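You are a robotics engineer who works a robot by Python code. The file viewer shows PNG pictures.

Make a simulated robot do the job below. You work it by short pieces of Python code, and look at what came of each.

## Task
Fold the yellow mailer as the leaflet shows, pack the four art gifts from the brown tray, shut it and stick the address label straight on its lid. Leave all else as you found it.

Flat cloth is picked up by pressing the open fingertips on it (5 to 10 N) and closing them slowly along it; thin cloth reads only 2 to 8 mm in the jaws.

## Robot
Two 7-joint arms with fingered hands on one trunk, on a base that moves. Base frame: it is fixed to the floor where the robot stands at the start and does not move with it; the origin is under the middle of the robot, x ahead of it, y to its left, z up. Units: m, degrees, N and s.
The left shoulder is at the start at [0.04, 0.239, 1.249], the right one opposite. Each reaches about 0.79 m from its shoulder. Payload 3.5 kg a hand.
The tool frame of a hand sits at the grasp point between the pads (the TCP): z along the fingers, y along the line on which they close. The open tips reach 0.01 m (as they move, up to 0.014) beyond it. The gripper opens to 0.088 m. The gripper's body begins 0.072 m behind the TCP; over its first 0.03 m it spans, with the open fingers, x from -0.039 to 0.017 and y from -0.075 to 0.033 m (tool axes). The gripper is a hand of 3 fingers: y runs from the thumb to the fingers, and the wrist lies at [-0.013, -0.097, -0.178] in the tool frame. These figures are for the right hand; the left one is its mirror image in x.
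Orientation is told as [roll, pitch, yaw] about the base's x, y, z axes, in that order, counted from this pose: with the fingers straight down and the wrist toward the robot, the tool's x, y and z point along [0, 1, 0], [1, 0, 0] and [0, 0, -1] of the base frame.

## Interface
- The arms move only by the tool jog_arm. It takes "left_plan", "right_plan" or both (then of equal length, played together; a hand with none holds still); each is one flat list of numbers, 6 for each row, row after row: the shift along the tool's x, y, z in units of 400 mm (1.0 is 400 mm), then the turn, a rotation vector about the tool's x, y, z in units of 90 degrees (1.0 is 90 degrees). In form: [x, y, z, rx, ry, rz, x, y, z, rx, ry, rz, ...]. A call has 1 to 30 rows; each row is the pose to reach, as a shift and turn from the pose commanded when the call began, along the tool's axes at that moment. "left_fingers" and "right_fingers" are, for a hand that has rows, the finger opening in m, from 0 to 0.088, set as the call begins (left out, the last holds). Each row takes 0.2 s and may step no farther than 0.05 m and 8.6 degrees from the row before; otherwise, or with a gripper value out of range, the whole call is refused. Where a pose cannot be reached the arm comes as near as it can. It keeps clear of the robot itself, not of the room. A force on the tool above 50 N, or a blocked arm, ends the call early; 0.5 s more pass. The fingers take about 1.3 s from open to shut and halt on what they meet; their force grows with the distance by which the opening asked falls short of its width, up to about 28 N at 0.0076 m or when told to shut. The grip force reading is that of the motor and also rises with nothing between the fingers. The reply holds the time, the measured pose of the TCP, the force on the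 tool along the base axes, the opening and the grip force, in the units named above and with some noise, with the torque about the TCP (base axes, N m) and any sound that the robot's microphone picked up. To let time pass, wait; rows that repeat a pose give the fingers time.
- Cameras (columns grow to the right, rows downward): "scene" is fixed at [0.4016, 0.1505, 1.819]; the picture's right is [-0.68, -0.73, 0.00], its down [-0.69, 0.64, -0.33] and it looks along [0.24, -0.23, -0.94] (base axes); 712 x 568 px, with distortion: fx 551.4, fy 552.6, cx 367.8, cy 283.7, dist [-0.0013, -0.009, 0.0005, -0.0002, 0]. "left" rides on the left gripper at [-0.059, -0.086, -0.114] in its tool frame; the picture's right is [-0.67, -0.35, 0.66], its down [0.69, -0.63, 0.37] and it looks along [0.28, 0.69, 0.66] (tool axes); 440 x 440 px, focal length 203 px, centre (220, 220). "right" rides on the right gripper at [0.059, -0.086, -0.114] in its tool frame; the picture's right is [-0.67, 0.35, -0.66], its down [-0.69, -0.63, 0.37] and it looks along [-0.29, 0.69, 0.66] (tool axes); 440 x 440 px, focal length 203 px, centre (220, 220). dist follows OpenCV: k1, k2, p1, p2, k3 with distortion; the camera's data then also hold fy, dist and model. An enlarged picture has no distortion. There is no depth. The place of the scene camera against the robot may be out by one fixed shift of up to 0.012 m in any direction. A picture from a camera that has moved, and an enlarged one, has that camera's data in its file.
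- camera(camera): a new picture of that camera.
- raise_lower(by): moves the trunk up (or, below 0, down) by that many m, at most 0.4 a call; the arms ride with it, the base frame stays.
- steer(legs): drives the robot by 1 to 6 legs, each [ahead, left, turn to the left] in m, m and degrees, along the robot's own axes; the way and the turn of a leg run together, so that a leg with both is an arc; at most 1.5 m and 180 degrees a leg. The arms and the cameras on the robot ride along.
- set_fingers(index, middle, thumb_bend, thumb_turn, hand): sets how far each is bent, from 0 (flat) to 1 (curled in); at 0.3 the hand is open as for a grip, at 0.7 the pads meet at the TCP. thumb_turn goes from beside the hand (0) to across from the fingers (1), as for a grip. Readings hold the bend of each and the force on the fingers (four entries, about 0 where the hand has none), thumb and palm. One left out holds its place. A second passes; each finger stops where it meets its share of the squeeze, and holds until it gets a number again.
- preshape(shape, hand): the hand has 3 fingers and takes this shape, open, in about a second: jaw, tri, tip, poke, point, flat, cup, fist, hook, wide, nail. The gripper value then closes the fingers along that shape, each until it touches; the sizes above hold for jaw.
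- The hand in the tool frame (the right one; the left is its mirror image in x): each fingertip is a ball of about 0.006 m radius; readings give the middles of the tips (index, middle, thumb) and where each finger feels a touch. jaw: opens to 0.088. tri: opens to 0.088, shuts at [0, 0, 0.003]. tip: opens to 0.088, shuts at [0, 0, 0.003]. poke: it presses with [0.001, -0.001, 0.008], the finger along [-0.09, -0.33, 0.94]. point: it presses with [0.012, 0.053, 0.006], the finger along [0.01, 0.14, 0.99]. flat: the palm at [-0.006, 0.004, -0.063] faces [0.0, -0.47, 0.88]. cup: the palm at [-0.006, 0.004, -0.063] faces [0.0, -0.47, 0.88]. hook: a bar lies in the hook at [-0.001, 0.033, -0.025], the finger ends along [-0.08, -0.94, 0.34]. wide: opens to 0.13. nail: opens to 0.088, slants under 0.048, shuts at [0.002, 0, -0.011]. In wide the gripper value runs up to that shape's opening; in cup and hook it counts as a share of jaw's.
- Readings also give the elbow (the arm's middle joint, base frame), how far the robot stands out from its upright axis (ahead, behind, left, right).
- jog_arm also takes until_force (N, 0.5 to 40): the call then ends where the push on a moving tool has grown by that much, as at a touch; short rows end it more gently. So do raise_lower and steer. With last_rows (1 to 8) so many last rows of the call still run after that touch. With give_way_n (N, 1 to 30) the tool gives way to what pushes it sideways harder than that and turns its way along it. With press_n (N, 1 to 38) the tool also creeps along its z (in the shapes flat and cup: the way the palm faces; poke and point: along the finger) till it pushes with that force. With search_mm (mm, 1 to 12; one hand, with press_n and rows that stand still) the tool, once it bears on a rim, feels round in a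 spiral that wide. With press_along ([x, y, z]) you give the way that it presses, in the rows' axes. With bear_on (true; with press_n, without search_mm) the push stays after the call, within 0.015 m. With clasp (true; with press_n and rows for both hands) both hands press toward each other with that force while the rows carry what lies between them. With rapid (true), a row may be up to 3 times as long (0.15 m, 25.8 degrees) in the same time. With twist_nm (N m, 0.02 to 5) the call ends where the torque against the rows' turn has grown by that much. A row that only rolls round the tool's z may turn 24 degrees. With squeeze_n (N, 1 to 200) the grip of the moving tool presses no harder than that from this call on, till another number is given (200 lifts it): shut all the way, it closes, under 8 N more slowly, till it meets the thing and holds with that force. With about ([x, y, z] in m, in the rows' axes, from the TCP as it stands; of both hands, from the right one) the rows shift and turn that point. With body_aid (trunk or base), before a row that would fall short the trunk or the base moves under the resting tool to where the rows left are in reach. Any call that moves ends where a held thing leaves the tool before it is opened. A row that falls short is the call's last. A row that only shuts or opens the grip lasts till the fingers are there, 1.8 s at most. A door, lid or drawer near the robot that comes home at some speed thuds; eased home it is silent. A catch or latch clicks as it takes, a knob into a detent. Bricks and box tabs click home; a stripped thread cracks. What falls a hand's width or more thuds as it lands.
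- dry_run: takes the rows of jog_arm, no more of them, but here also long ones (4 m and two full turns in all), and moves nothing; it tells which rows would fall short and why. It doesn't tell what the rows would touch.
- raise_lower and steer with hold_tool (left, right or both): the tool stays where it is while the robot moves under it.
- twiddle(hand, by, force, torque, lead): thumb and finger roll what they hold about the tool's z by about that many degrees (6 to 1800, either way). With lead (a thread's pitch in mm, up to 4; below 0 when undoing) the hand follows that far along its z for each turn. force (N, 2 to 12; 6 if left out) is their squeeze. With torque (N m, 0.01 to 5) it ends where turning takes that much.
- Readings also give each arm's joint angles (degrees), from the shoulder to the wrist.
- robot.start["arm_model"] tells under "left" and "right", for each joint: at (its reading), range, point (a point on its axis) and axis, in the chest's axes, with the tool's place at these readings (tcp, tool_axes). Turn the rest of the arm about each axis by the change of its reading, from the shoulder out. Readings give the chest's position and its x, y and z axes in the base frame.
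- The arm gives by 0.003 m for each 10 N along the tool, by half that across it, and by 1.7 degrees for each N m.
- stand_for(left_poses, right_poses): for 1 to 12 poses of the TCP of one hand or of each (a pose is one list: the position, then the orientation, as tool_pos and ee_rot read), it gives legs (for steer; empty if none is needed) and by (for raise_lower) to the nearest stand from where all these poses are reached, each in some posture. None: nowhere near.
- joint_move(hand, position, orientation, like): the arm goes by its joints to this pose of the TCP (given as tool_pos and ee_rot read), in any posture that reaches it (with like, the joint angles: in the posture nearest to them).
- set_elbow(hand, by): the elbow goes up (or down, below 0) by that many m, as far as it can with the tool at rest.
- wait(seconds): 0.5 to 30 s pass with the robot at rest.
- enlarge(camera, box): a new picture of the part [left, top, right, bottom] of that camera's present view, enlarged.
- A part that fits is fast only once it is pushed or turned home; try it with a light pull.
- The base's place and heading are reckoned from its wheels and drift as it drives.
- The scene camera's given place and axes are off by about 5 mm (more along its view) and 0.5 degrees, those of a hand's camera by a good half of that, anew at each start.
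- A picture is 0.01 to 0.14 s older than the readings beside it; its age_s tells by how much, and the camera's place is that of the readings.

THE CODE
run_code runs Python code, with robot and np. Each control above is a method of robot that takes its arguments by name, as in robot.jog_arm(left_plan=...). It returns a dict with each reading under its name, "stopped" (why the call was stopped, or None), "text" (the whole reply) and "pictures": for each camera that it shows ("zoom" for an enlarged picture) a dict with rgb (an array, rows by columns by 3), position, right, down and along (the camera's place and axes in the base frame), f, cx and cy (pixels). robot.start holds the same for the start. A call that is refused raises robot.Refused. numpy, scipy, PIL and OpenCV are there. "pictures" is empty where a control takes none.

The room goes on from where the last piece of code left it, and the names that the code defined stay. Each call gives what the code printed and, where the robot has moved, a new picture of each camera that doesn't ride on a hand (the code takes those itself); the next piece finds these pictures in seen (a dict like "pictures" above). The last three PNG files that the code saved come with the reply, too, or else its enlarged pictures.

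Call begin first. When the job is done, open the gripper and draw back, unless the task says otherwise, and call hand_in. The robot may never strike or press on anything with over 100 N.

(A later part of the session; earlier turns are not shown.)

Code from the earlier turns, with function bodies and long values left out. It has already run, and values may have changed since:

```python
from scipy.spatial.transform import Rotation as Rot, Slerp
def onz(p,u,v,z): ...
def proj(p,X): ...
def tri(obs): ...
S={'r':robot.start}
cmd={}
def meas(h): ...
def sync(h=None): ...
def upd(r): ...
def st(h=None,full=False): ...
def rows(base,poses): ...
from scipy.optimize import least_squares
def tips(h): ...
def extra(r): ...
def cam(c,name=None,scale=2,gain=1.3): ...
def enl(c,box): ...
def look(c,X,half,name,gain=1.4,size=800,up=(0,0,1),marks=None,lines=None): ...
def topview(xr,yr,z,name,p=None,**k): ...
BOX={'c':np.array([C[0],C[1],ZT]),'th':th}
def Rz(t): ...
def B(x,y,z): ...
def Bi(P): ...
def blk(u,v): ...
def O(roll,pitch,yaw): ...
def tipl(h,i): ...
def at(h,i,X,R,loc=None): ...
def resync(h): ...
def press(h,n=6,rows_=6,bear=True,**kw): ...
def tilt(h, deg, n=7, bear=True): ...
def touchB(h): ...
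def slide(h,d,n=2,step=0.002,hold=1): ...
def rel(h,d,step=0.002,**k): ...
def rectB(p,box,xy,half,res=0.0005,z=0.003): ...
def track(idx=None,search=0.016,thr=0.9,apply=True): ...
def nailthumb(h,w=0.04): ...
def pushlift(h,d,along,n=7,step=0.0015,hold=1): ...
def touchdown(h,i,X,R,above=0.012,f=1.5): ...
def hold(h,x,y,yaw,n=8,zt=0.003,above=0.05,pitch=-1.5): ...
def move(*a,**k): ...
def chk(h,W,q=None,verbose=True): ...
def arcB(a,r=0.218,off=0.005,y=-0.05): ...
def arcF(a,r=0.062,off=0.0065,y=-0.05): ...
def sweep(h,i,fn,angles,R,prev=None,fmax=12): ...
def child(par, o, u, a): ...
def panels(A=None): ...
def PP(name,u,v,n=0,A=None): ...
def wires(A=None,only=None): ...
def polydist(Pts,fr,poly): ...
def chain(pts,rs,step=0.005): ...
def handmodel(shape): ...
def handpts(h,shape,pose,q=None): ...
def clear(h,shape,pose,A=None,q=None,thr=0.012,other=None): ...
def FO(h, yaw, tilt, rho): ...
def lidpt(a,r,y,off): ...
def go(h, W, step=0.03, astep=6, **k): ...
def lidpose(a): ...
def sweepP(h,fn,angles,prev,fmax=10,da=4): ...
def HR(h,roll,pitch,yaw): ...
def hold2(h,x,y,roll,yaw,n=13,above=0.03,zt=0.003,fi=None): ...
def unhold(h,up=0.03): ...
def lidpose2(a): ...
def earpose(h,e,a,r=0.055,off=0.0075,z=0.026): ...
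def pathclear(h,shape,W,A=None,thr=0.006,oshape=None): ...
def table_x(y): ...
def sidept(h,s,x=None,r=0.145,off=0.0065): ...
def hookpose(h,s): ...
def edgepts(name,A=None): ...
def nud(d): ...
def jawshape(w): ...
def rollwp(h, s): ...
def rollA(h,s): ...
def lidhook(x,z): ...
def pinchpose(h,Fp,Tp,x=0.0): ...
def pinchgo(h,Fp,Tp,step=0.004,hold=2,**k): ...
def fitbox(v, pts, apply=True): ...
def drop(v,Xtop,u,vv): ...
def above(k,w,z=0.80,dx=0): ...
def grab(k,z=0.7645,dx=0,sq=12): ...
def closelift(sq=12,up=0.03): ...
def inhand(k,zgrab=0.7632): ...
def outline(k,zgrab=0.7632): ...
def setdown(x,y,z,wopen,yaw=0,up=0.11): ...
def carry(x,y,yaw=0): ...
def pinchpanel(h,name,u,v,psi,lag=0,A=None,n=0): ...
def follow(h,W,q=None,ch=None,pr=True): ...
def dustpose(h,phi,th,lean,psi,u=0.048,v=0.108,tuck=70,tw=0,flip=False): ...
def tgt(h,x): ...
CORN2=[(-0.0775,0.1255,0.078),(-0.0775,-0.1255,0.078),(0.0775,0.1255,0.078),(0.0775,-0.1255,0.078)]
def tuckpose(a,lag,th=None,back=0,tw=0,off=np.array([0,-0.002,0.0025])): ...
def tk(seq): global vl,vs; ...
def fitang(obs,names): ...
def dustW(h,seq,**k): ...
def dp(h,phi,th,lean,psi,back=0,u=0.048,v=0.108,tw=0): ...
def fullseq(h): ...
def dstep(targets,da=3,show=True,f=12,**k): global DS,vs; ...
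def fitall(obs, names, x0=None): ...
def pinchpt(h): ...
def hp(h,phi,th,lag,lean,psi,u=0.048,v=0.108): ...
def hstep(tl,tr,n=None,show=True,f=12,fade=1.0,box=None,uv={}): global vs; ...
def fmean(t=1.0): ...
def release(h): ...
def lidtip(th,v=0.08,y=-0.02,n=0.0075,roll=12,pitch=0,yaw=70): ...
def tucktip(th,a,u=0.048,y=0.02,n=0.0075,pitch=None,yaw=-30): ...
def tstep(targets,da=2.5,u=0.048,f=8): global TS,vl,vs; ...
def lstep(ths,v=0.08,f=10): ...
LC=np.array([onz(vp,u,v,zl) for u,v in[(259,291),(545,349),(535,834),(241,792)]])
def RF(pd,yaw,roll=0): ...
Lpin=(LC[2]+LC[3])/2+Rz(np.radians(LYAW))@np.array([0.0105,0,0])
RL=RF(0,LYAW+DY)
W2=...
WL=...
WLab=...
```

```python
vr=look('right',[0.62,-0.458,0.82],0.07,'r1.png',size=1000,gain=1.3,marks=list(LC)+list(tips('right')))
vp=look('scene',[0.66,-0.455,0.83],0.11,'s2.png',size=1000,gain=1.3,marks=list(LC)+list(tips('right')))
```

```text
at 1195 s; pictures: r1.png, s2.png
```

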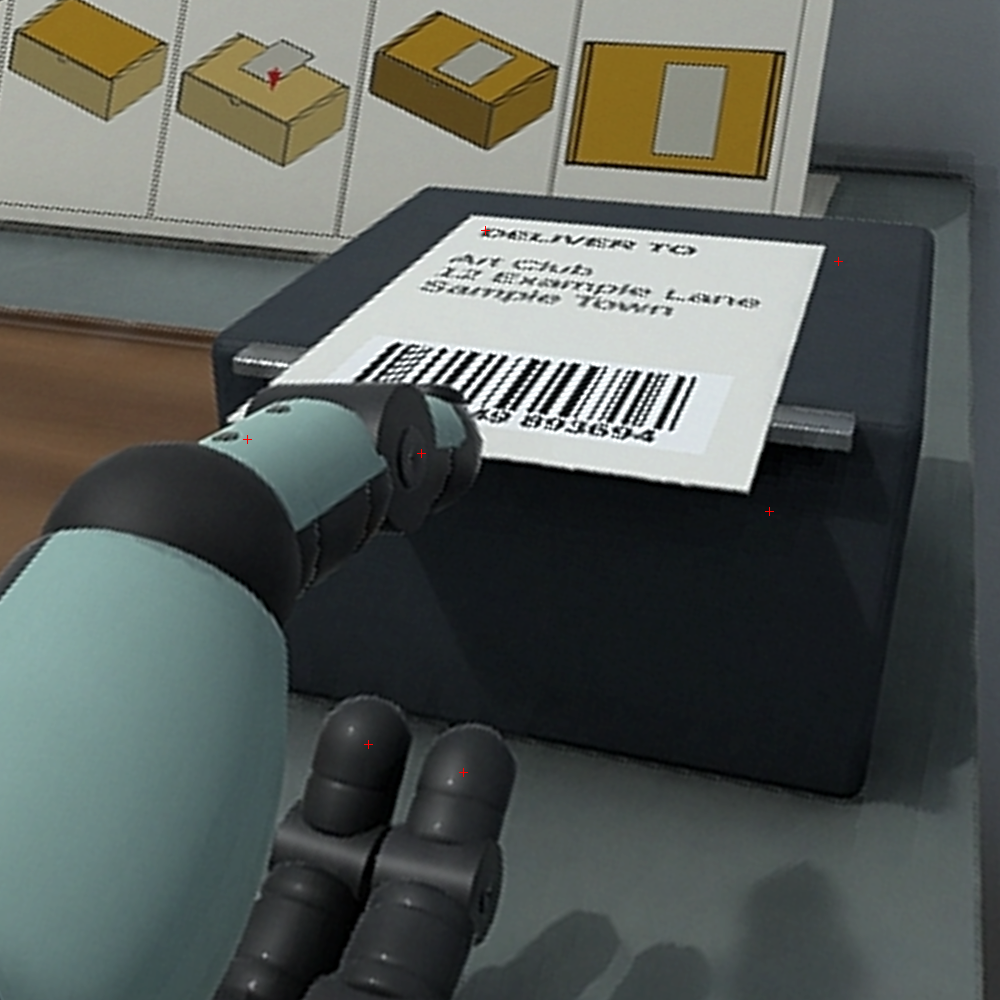

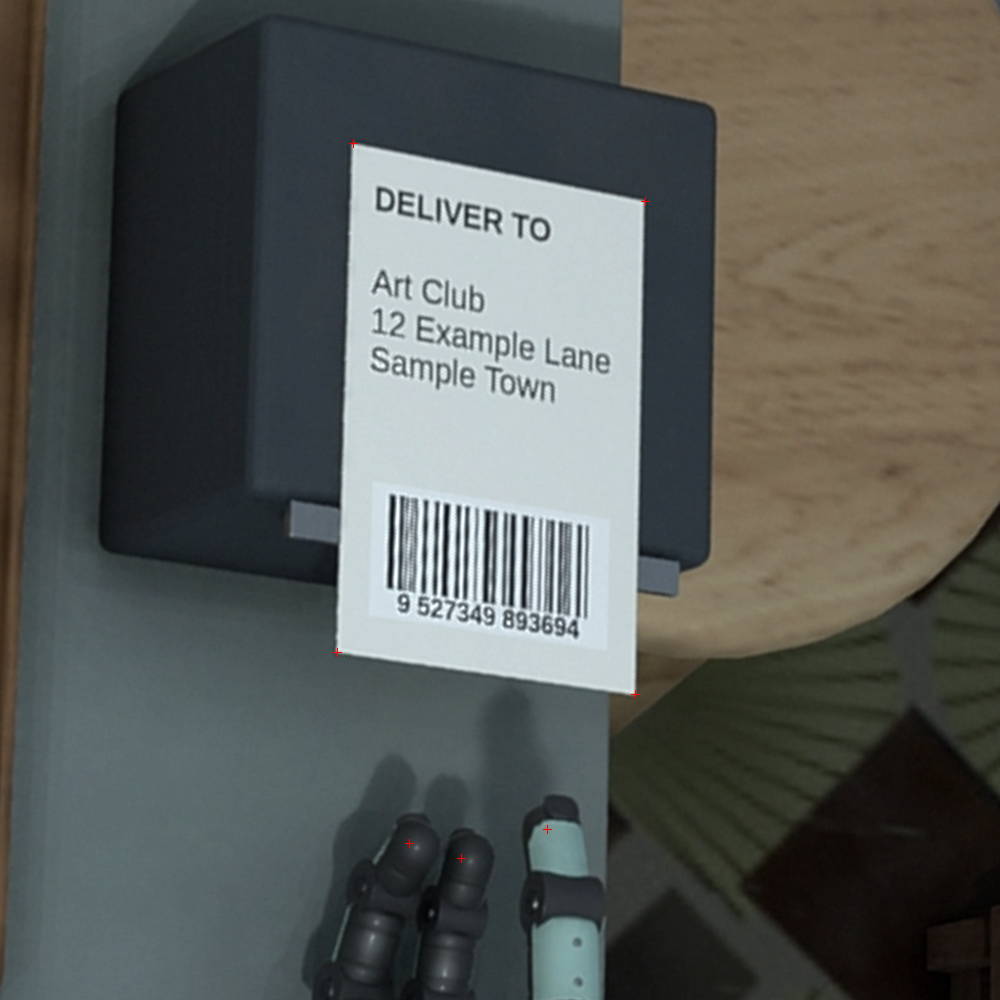

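```python
XX=[tri([(vr,*a),(vp,*b)]) for a,b in(((470,215),(353,143)),((825,245),(644,200)),((750,492),(636,695)))]
for (x,e),c in zip(XX,LC): print(x.round(4),np.round(e,4),(x-c).round(4))
dL=np.mean([x-c for (x,e),c in zip(XX,LC)],0); dL[1]+=0.0005; print(dL)
Lp=Lpin+dL
def labelpose(X,R): return (X-R@np.array([0,-0.002,0.003]),R)
P=labelpose(Lp,RL)
go('right',[(P[0]+[-0.03,0,0],RL)],step=0.006,rf=0.016,hold=3)
r=move(right=P,step=0.003,until_force=2.5,quiet=True); print(r['stopped'],r['right_finger forces']); st('right',True); print(tips('right').round(4),Lp)
vr=look('right',Lp,0.045,'r1.png',size=900,gain=1.2,marks=list(LC+dL)+list(tips('right')))
vp=look('scene',[0.66,-0.455,0.83],0.09,'s2.png',size=900,gain=1.3,marks=list(LC)+list(tips('right')))
```

```text
[ 0.7368 -0.4187  0.8266] [0.0003 0.0003] [-0.0015  0.0026  0.0038]
[ 0.7351 -0.4954  0.8264] [0.0003 0.0003] [-0.001   0.0028  0.0036]
[ 0.6205 -0.4925  0.8261] [0.0004 0.0004] [-0.0011  0.0024  0.0033]
[-0.0012  0.0031  0.0036]
None [0.0, 0.0, 0.1, 0.1, 0.0, 0.0]
right pos [ 0.6288 -0.4537  0.8245] rot [56.5, 89.7, -130.3] F [0.6, 0.2, -0.6] w 0.0156 gf 0.1 ff [0.0, 0.0, 0.1, 0.1, 0.0, 0.0]
    joints [3.9, 53.0, 3.8, 60.9, -99.1, 31.2, -49.5] elbow [0.2158, -0.2821, 1.0151] tips [[0.0053, 0.0135, 0.0028], [-0.0093, 0.0141, 0.0048], [-0.0001, -0.0142, 0.0016]]
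[[ 0.6309 -0.4593  0.811 ]
 [ 0.6346 -0.4451  0.8103]
 [ 0.6304 -0.4537  0.8387]] [ 0.6318 -0.4536  0.8264]
at 1199 s; pictures: scene, r1.png, s2.png
```

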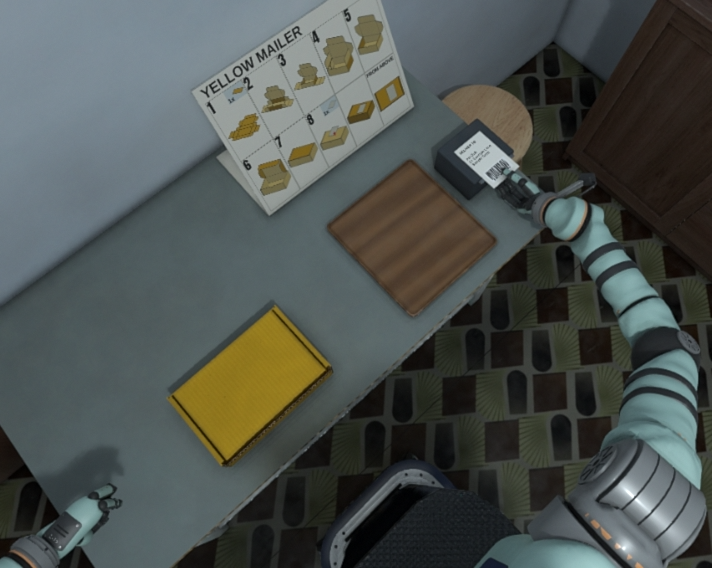

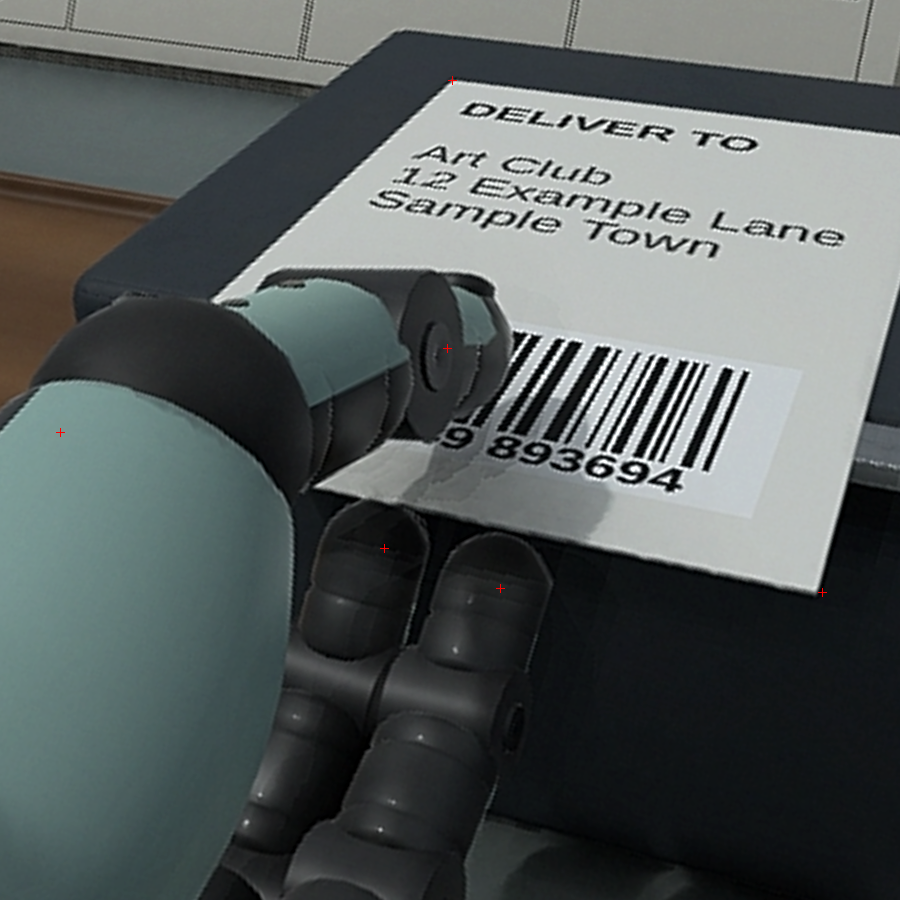

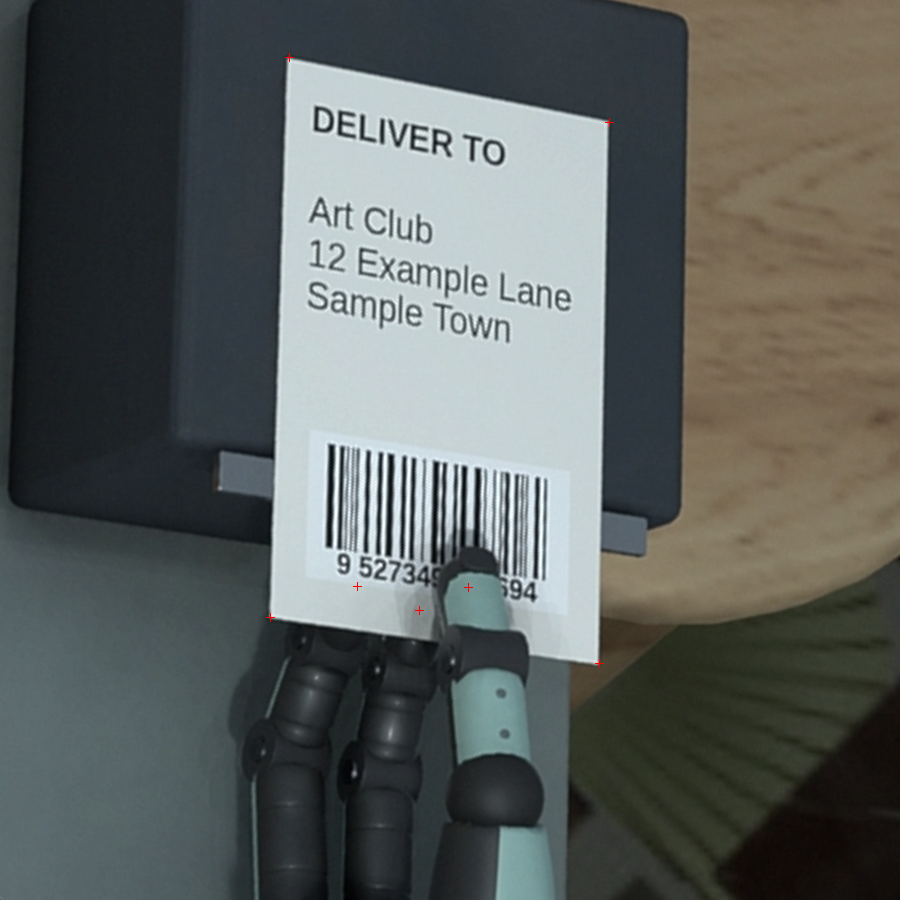

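```python
p,R=cmd['right']; r=move(right=(p+[0.0015,0,0],R),step=0.002,quiet=True)
r=upd(robot.jog_arm(right_plan=[0.]*6*6,right_fingers=0.0,squeeze_n=10)); st('right',True); print(extra(r),r.get('right_touch'))
vr=look('right',Lp+[0.045,0,0],0.075,'r1.png',size=900,gain=1.2,marks=list(LC+dL))
p,R=cmd['right']; r=move(right=(p+[0,0,0.006],R),step=0.001,until_force=4,quiet=True); print(r['stopped'],extra(r)); st('right',True)
vr2=look('right',Lp+[0.045,0,0.006],0.075,'r2.png',size=900,gain=1.2,marks=list(LC+dL+[0,0,0.006]))
```

```text
right pos [ 0.6306 -0.4529  0.823 ] rot [56.4, 89.6, -130.5] F [0.2, 1.1, 0.1] w 0.0002 gf 9.9 ff [6.1, 3.2, 0.0, 0.0, 9.3, 0.0]
    joints [4.2, 53.0, 3.7, 60.7, -99.2, 31.1, -49.3] elbow [0.2168, -0.2847, 1.0174] tips [[0.0047, 0.0013, 0.0031], [-0.01, 0.0035, 0.0026], [-0.0004, -0.0055, 0.0026]]
[] [[0.0051, -0.0018, 0.0029], [-0.0098, -0.0018, 0.0026], [0.0003, -0.002, 0.0035]]
None []
right pos [ 0.6288 -0.4522  0.83  ] rot [57.6, 89.7, -129.1] F [-0.3, -0.5, 0.4] w 0.0002 gf 10.2 ff [6.1, 3.3, 0.1, 0.0, 9.3, 0.0]
    joints [3.7, 53.9, 3.5, 62.0, -100.0, 31.2, -47.4] elbow [0.2156, -0.2832, 1.0218] tips [[0.0047, 0.0013, 0.0031], [-0.01, 0.0035, 0.0026], [-0.0004, -0.0055, 0.0026]]
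at 1202 s; pictures: scene, r1.png, r2.png
```

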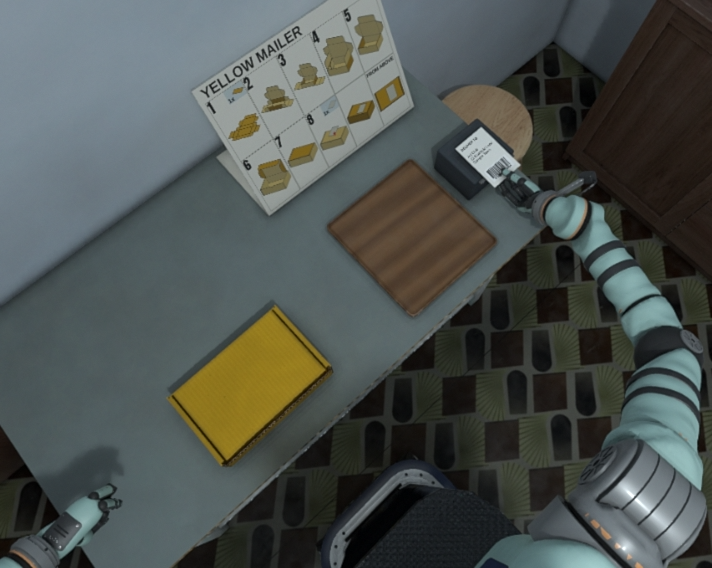

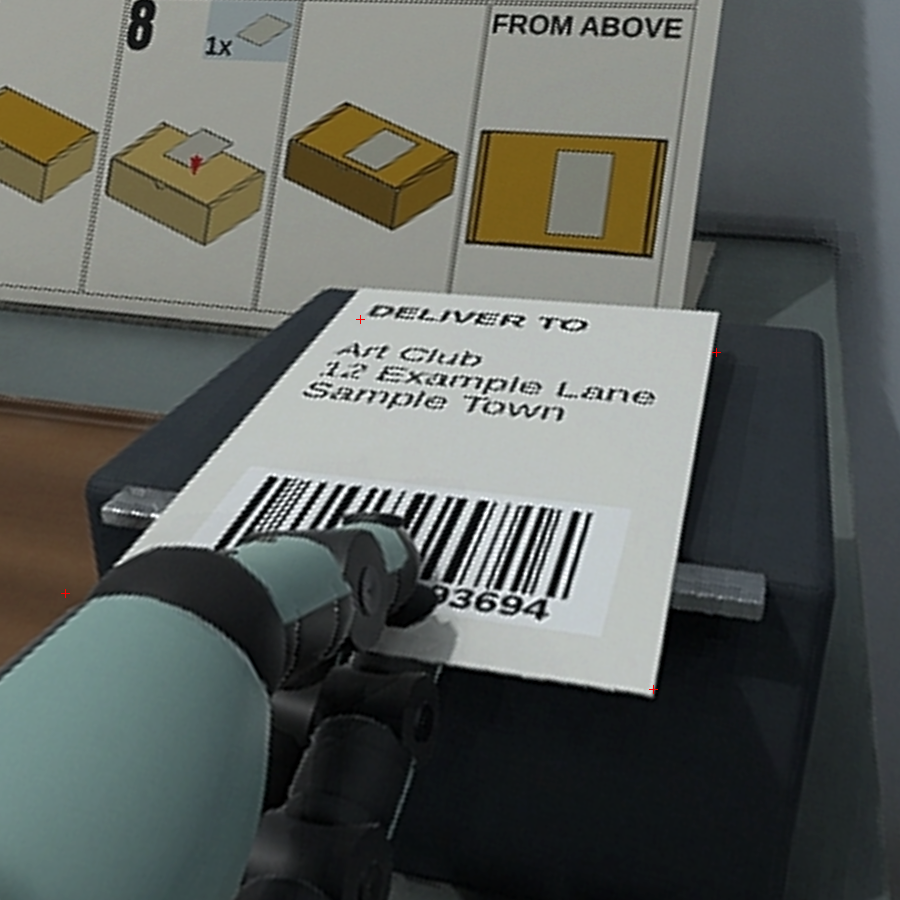

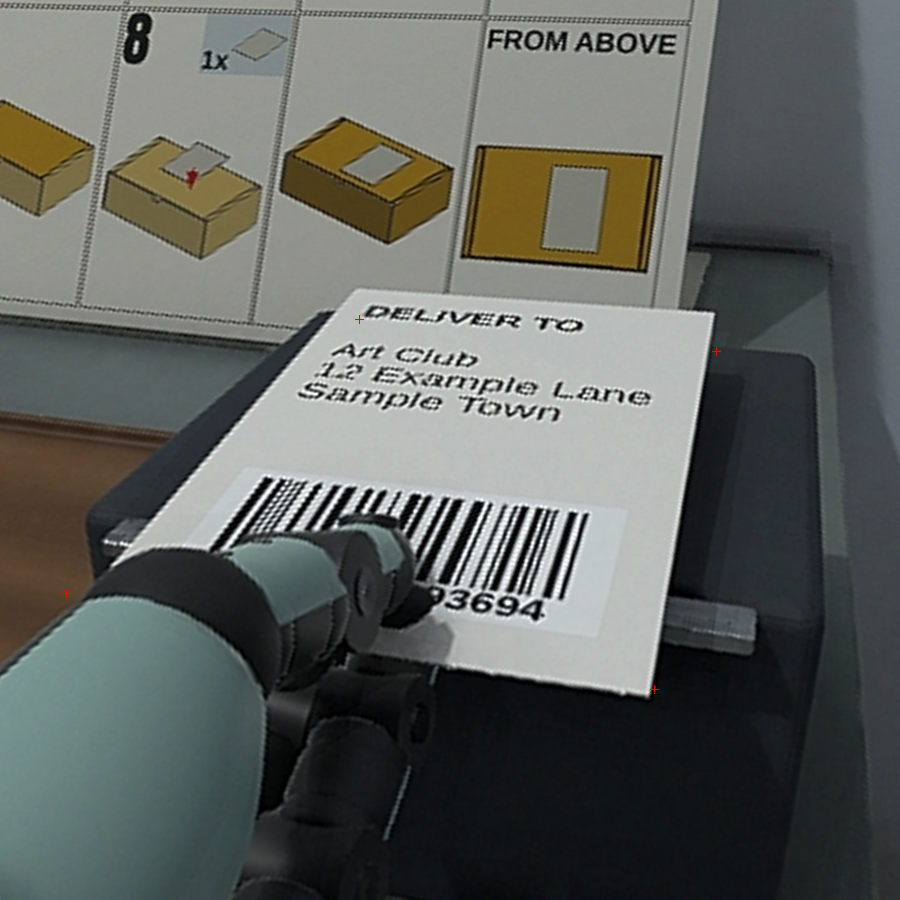

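```python
sync('right'); p,R=cmd['right']
Wc=[(p+[-0.015,0,0.055],RL),(np.array([0.61,-0.3,0.90]),RL),(np.array([0.61,-0.1,0.90]),RL),(B(-0.05,-0.02,0.145),Rz(np.radians(1.2))@RL)]
follow('right',Wc)
go('right',Wc,step=0.015); sync('right'); st('right',True); print(extra(S['r']))
vr=look('right',B(0.0,-0.02,0.14),0.085,'r1.png',size=900,gain=1.1)
vs=look('scene',B(0.0,0,0.1),0.16,'s1.png',size=1000,gain=1.2)
vl=look('left',B(0.0,-0.02,0.13),0.1,'l1.png',size=900,gain=1.2)
```

```text
[ 0.614 -0.452  0.885] [  -4.   60.    7.   74. -105.   33.  -35.] 0.0 0.0 margin 59
[ 0.61 -0.3   0.9 ] [ -10.   47.    9.  108. -157.   49.    3.] 0.0 0.0 margin 7
[ 0.61 -0.1   0.9 ] [  -6.  -16.   21.  119. -162.   55.  -56.] 0.006 18.1 margin 2
[0.612 0.172 0.894] [ -13.  -21.  -16.  103. -162.   19.  -44.] 0.0118 33.5 margin 2
!! off right 0.0046 0.4
right pos [ 0.6134 -0.0861  0.9029] rot [-11.5, 89.7, 161.7] F [0.6, -0.3, 0.0] w 0.0002 gf 10.2 ff [5.9, 3.6, 0.0, 0.1, 9.5, 0.0]
Traceback (most recent call last):
  File "code182", line 4, in <module>
    go('right',Wc,step=0.015); sync('right'); st('right',True); print(extra(S['r']))
    ~~^^^^^^^^^^^^^^^^^^^^^^^
  File "code46", line 13, in go
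    if np.linalg.norm(m[0]-Wn[-1][0])>0.008: st(h); raise RuntimeError('did not arrive')
                                                    ^^^^^^^^^^^^^^^^^^^^^^^^^^^^^^^^^^^^
RuntimeError: did not arrive
at 1210 s; pictures: scene
```

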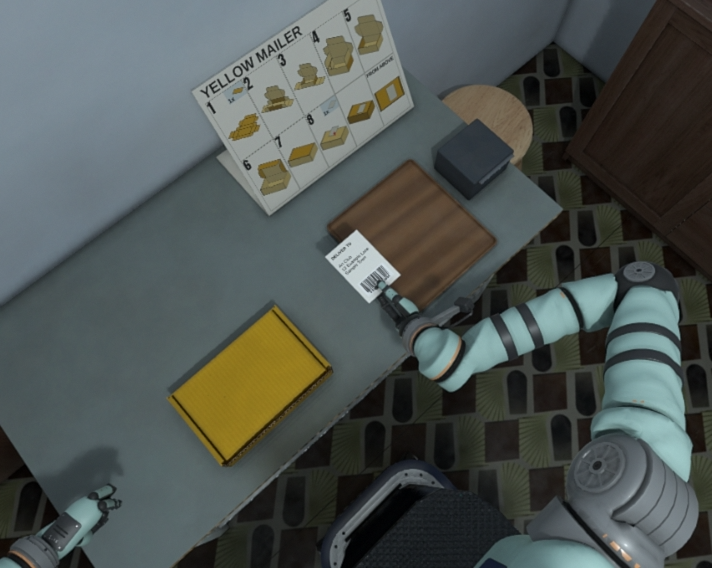

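```python
sync('right'); st('right',True)
follow('right',Wc[-1:])
go('right',Wc[-1:],step=0.015); sync('right'); st('right',True); print(extra(S['r']))
vr=look('right',B(0.0,-0.02,0.14),0.085,'r1.png',size=900,gain=1.1)
vs=look('scene',B(0.0,0,0.1),0.16,'s1.png',size=1000,gain=1.2)
vl=look('left',B(0.0,-0.02,0.13),0.1,'l1.png',size=900,gain=1.2)
```

```text
right pos [ 0.6134 -0.0861  0.9029] rot [-11.5, 89.7, 161.7] F [0.6, -0.3, 0.0] w 0.0002 gf 10.2 ff [5.9, 3.6, 0.0, 0.1, 9.5, 0.0]
    joints [31.4, 67.4, -61.4, 128.2, 21.4, -82.3, -65.2] elbow [0.308, -0.2992, 1.088] tips [[0.0047, 0.0013, 0.0031], [-0.0087, 0.0022, 0.0025], [-0.0004, -0.0055, 0.0026]]
[0.612 0.172 0.894] [  54.   22.  -79.  107.   38. -120.  -43.] 0.0 0.0 margin 37
right pos [0.6107 0.1719 0.8932] rot [-29.9, 89.9, 145.1] F [-0.2, 0.2, 0.3] w 0.0002 gf 10.1 ff [5.9, 3.6, 0.0, 0.0, 9.4, 0.0]
    joints [38.8, 16.9, -65.5, 107.9, 23.4, -116.2, -62.1] elbow [0.3762, -0.0812, 0.9571] tips [[0.0047, 0.0013, 0.0031], [-0.0087, 0.0022, 0.0025], [-0.0004, -0.0055, 0.0026]]
[]
at 1214 s; pictures: scene, r1.png, s1.png, l1.png
```

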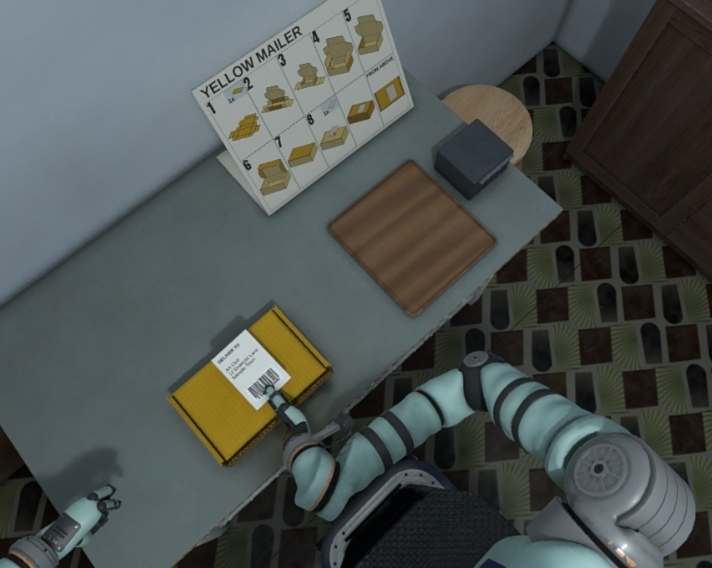

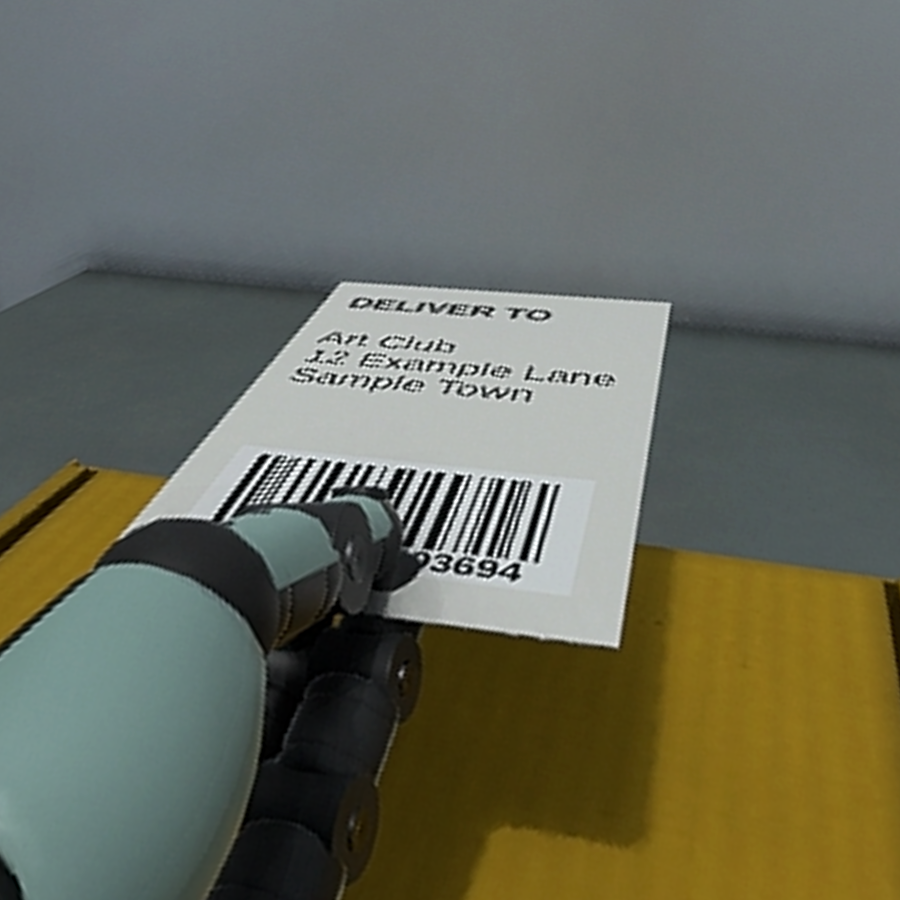

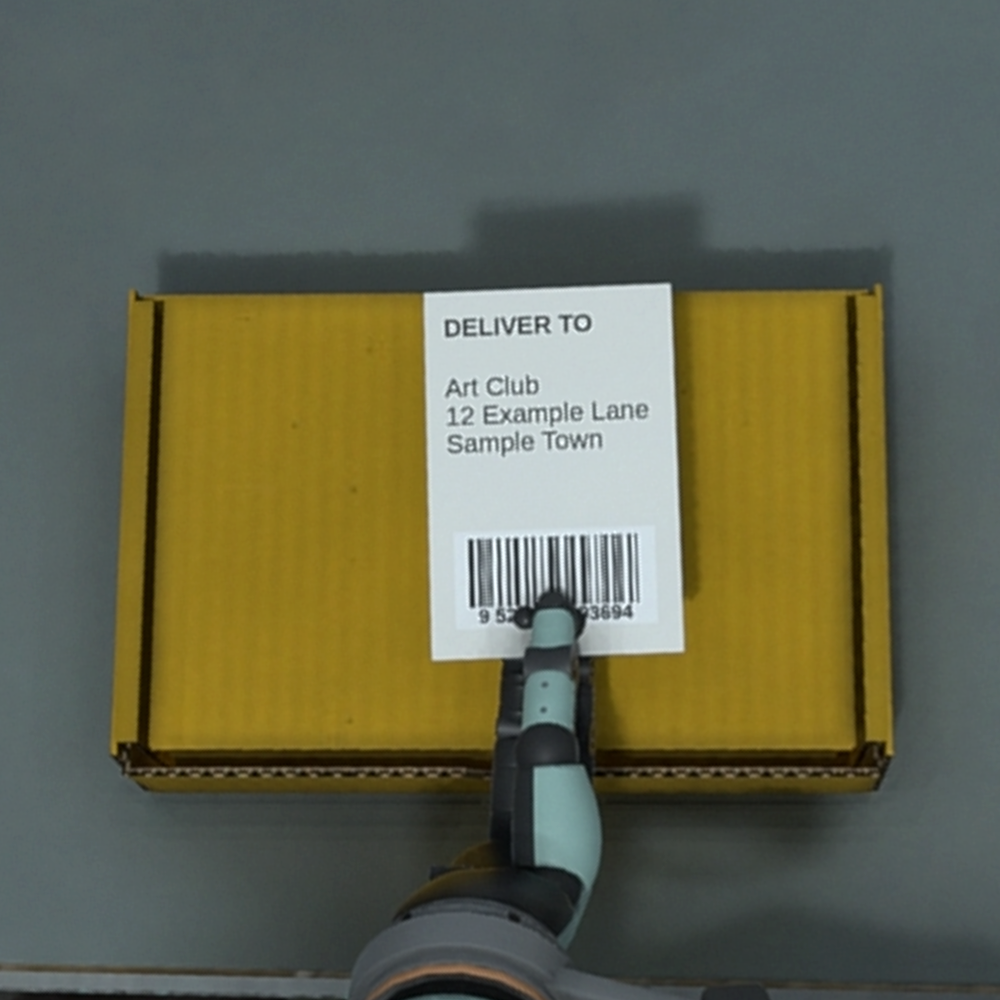

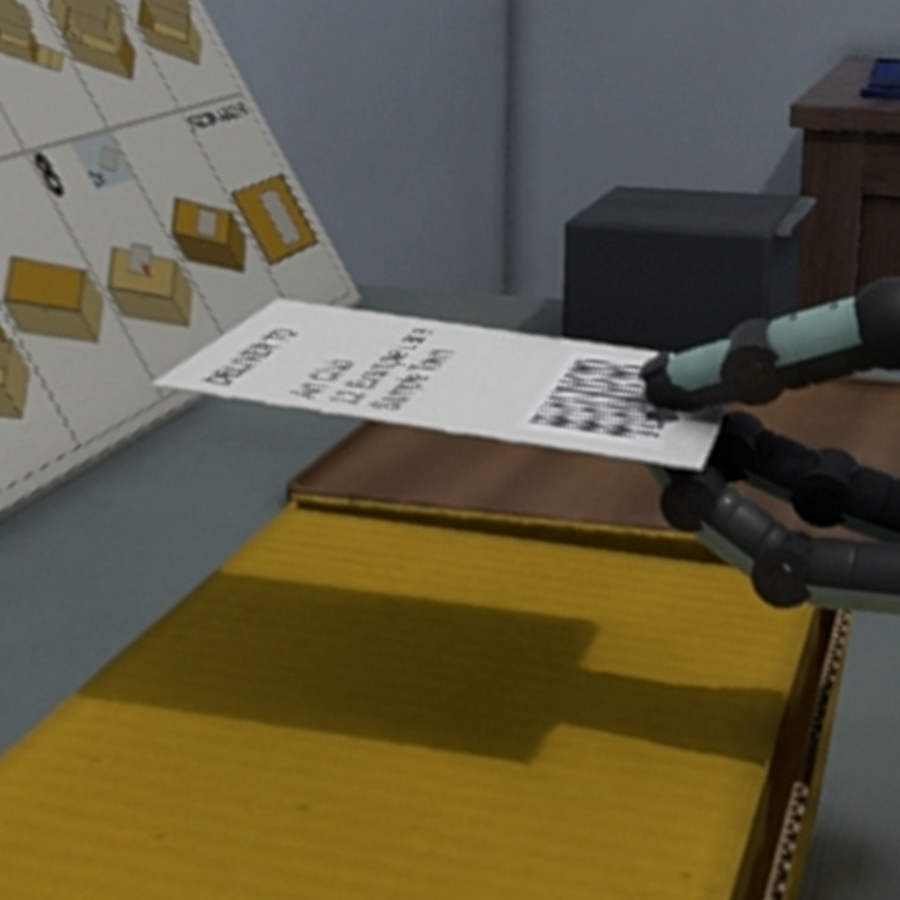

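```python
LM=np.array([[.0575,.038,0],[.0575,-.038,0],[-.0575,-.038,0],[-.0575,.038,0]])
def fitlabel(obs,c0):
    def f(x):
        Rr=Rot.from_euler('xyz',x[3:],degrees=True).as_matrix(); out=[]
        for v,i,px in obs:
            X=B(*(x[:3]+Rr@LM[i])); out.append((np.array(proj(v,X))-px)/v['f']*np.linalg.norm(X-v['position']))
        return np.concatenate(out)
    s=least_squares(f,[*c0,0,0,0],x_scale=[.01]*3+[3]*3); print('label c',s.x[:3].round(4),'rpy',s.x[3:].round(2),'res',(s.fun*1000).round(1))
    return B(*s.x[:3]),Rz(BOX['th'])@Rot.from_euler('xyz',s.x[3:],degrees=True).as_matrix()
fitbox(vs,[(c,*u) for c,u in zip(CORN2,[(110,756),(893,755),(130,290),(882,284)])])
print('lid corners',[Bi(onz(vs,u,v,z)) for u,v,z in[(149,750,0.824),(855,749,0.824),(164,295,0.828),(846,291,0.828)]])
ob=[(vs,i,u) for i,u in enumerate([(424,293),(671,283),(685,651),(432,660)])]+[(vr,0,(340,282)),(vr,1,(671,303)),(vr,2,(620,648)),(vl,0,(153,383)),(vl,1,(279,298)),(vl,3,(702,469))]
Lc,LR=fitlabel(ob,[0,-0.02,0.15])
pm,Rm=meas('right'); LH=(Rm.T@(Lc-pm),Rm.T@LR)
def handfor(farx,y,zfar,tilt,yaw=0,roll=0):
    # label's far-edge middle at box (farx,y,zfar), far end tilted down by tilt
    Rl=Rz(BOX['th'])@Rot.from_euler('xyz',[roll,tilt,yaw],degrees=True).as_matrix(); c=B(farx,y,zfar)-Rl@np.array([.0575,0,0])
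    Rh=Rl@LH[1].T; return (c-Rh@LH[0],Rh)
for tilt in(8,10,12,14):
    P=handfor(0.0575,-0.02,0.0795,tilt); print(tilt,Bi(P[0]),clear('right','shut',P,{'front':85},thr=0.015))
```

```text
fit [0.6629 0.1914] -0.38267955522781344 [ 0.0017 -0.0003  0.0015 -0.0003 -0.0014  0.0003 -0.0018  0.0002]
lid corners [array([-0.0767,  0.1137,  0.075 ]), array([-0.0765, -0.1135,  0.075 ]), array([0.0767, 0.1135, 0.079 ]), array([ 0.0766, -0.1136,  0.079 ])]
label c [-0.004  -0.0187  0.149 ] rpy [-1.04 -4.36  1.68] res [ 0.5 -0.4  0.4 -0.2  0.3  0.8  0.5  0.6  0.1  0.8 -0.8  0.3 -0.9  0.3 -0.9 -0.3 -0.9 -0.8  0.3 -0.5]
8 [-0.0474 -0.0197  0.0931] [(-7, 'middle', 'front'), (-6, 'index', 'front'), (-6, 'middle', 'lid'), (-6, 'middle', 'tuck'), (-4, 'index', 'lid'), (-3, 'index', 'tuck')]
10 [-0.0468 -0.0197  0.0968] [(-4, 'middle', 'front'), (-3, 'index', 'front'), (-2, 'middle', 'lid'), (-2, 'middle', 'tuck'), (1, 'index', 'lid'), (1, 'index', 'tuck')]
12 [-0.0462 -0.0197  0.1004] [(0, 'middle', 'front'), (1, 'index', 'front'), (3, 'middle', 'lid'), (3, 'middle', 'tuck'), (5, 'index', 'lid'), (5, 'index', 'tuck')]
14 [-0.0454 -0.0197  0.104 ] [(5, 'middle', 'front'), (6, 'index', 'front'), (7, 'middle', 'lid'), (7, 'middle', 'tuck'), (9, 'index', 'lid'), (9, 'index', 'tuck')]
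at 1214 s; pictures: none, as the robot has not moved
```

```python
P=handfor(0.0575,-0.020,0.085,14)
go('right',[(P[0]+[0,0,0.025],P[1])],step=0.008,astep=3); go('right',[P],step=0.005,hold=2); st('right',True)
def labelnow():
    pm,Rm=meas('right'); return pm+Rm@LH[0]+LM@(Rm@LH[1]).T
print([Bi(x) for x in labelnow()])
vs=look('scene',B(0.0,0,0.085),0.14,'s1.png',size=1000,gain=1.2,marks=list(labelnow()))
vr=look('right',B(0.0,-0.02,0.09),0.085,'r1.png',size=900,gain=1.1,marks=list(labelnow()))
vl=look('left',B(0.0,-0.02,0.09),0.085,'l1.png',size=900,gain=1.2,marks=list(labelnow()))
```

```text
right pos [0.6172 0.1707 0.8584] rot [2.6, 71.7, 176.1] F [0.3, -0.2, 0.4] w 0.0002 gf 9.8 ff [6.5, 3.5, 0.0, 0.0, 10.0, 0.0]
    joints [37.7, 12.5, -54.9, 101.8, 41.1, -119.6, -68.8] elbow [0.3725, -0.0613, 0.9537] tips [[0.0059, 0.0014, 0.0033], [-0.0087, 0.0022, 0.0025], [-0.0004, -0.0055, 0.0026]]
[array([0.0573, 0.0172, 0.0853]), array([ 0.0576, -0.0588,  0.0852]), array([-0.054 , -0.0593,  0.1126]), array([-0.0544,  0.0167,  0.1128])]
at 1218 s; pictures: scene, s1.png, r1.png, l1.png
```

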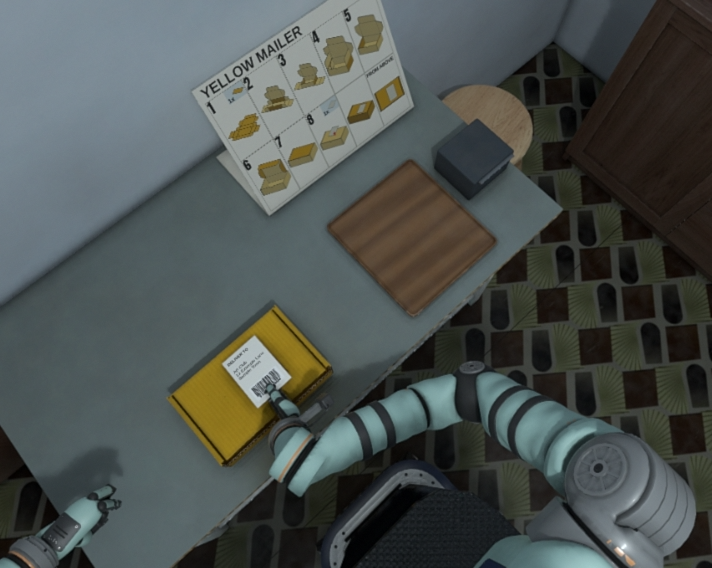

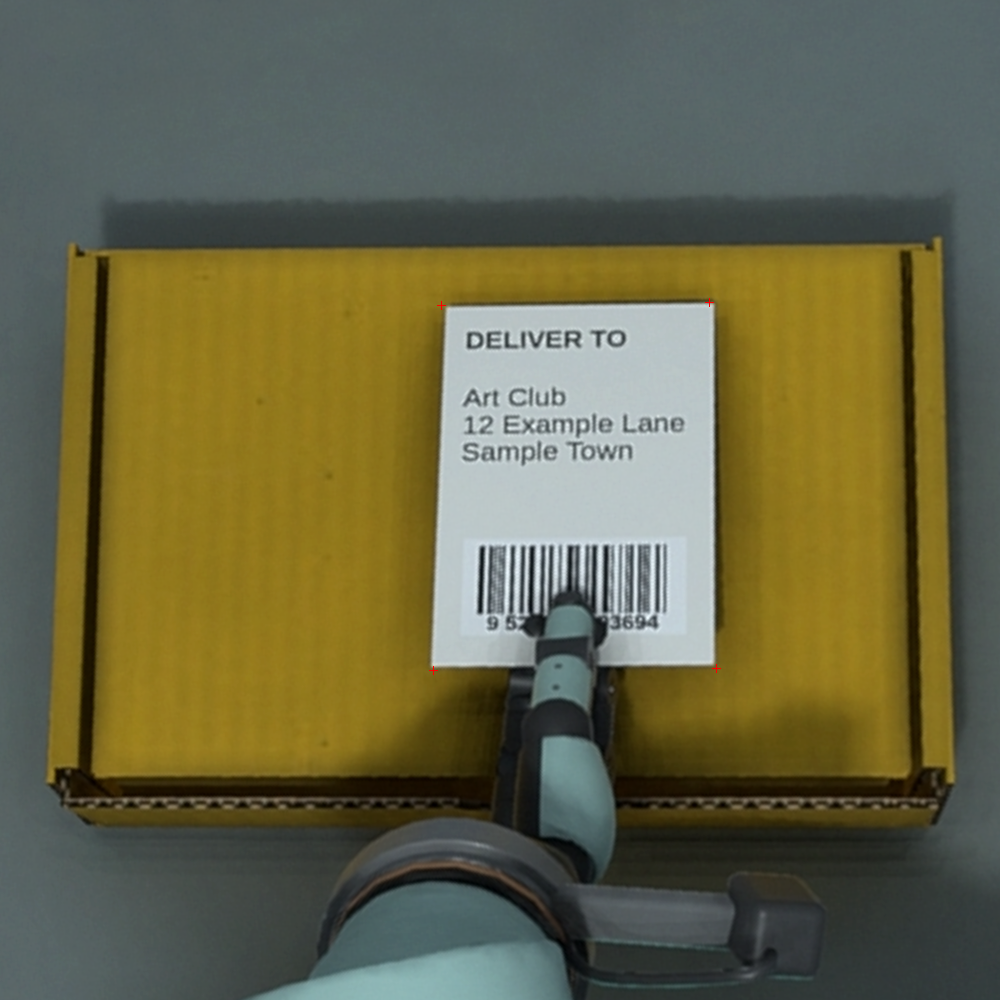

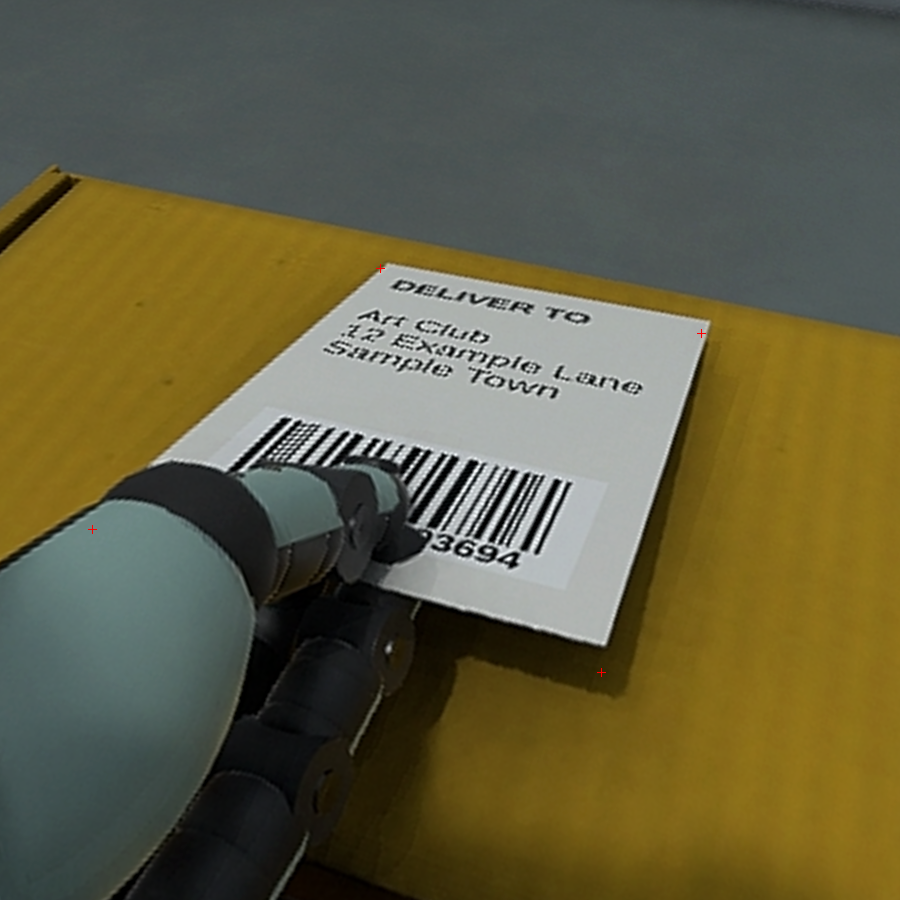

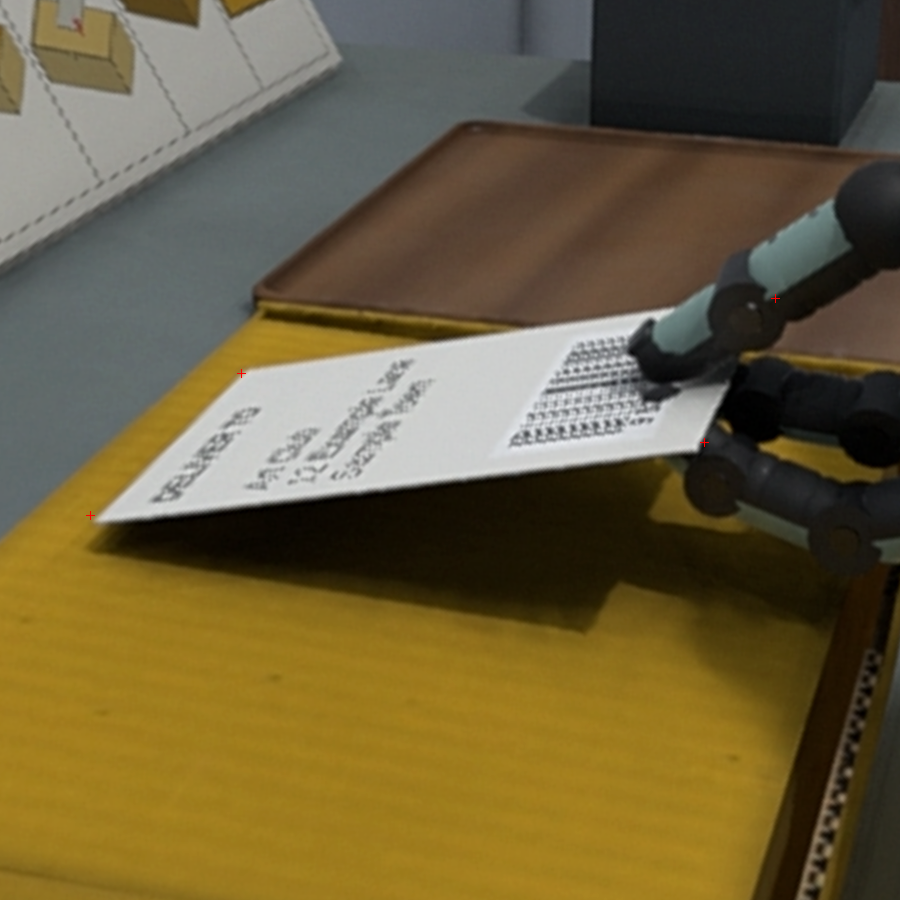

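```python
print('lid corners',[Bi(onz(vs,u,v,z)) for u,v,z in[(92,777,0.824),(911,776,0.824),(109,253,0.828),(901,247,0.828)]])
ob=[(vs,i,u) for i,u in enumerate([(446,306),(714,303),(716,666),(432,666)])]+[(vr,0,(387,263)),(vr,1,(711,321)),(vr,2,(608,645)),(vl,0,(95,522)),(vl,1,(243,373)),(vl,3,(698,452))]
Lc,LR=fitlabel(ob,[0,-0.02,0.1])
pm,Rm=meas('right'); LH=(Rm.T@(Lc-pm),Rm.T@LR); sync('right')
P=handfor(0.0575,-0.020,0.083,14); go('right',[P],step=0.003,hold=2); print([Bi(x) for x in labelnow()])
vs=look('scene',B(0.0,0,0.085),0.14,'s1.png',size=1000,gain=1.2,marks=list(labelnow()))
vl=look('left',B(0.0,-0.02,0.09),0.085,'l1.png',size=900,gain=1.2,marks=list(labelnow()))
```

```text
lid corners [array([-0.0767,  0.1136,  0.075 ]), array([-0.0766, -0.1137,  0.075 ]), array([0.0756, 0.1135, 0.079 ]), array([ 0.0759, -0.1139,  0.079 ])]
label c [ 0.0023 -0.0216  0.0995] rpy [-2.14 14.27 -0.44] res [-0.1 -0.5 -0.3 -1.1 -0.2 -0.6  0.1  0.2 -0.1  2.3 -0.7  1.4 -0.7  1.6 -1.  -0.6 -0.4 -2.  -0.  -1.3]
[array([0.0585, 0.0171, 0.0844]), array([ 0.0577, -0.0589,  0.0847]), array([-0.054 , -0.0576,  0.112 ]), array([-0.0532,  0.0184,  0.1118])]
at 1219 s; pictures: scene, s1.png, l1.png
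```

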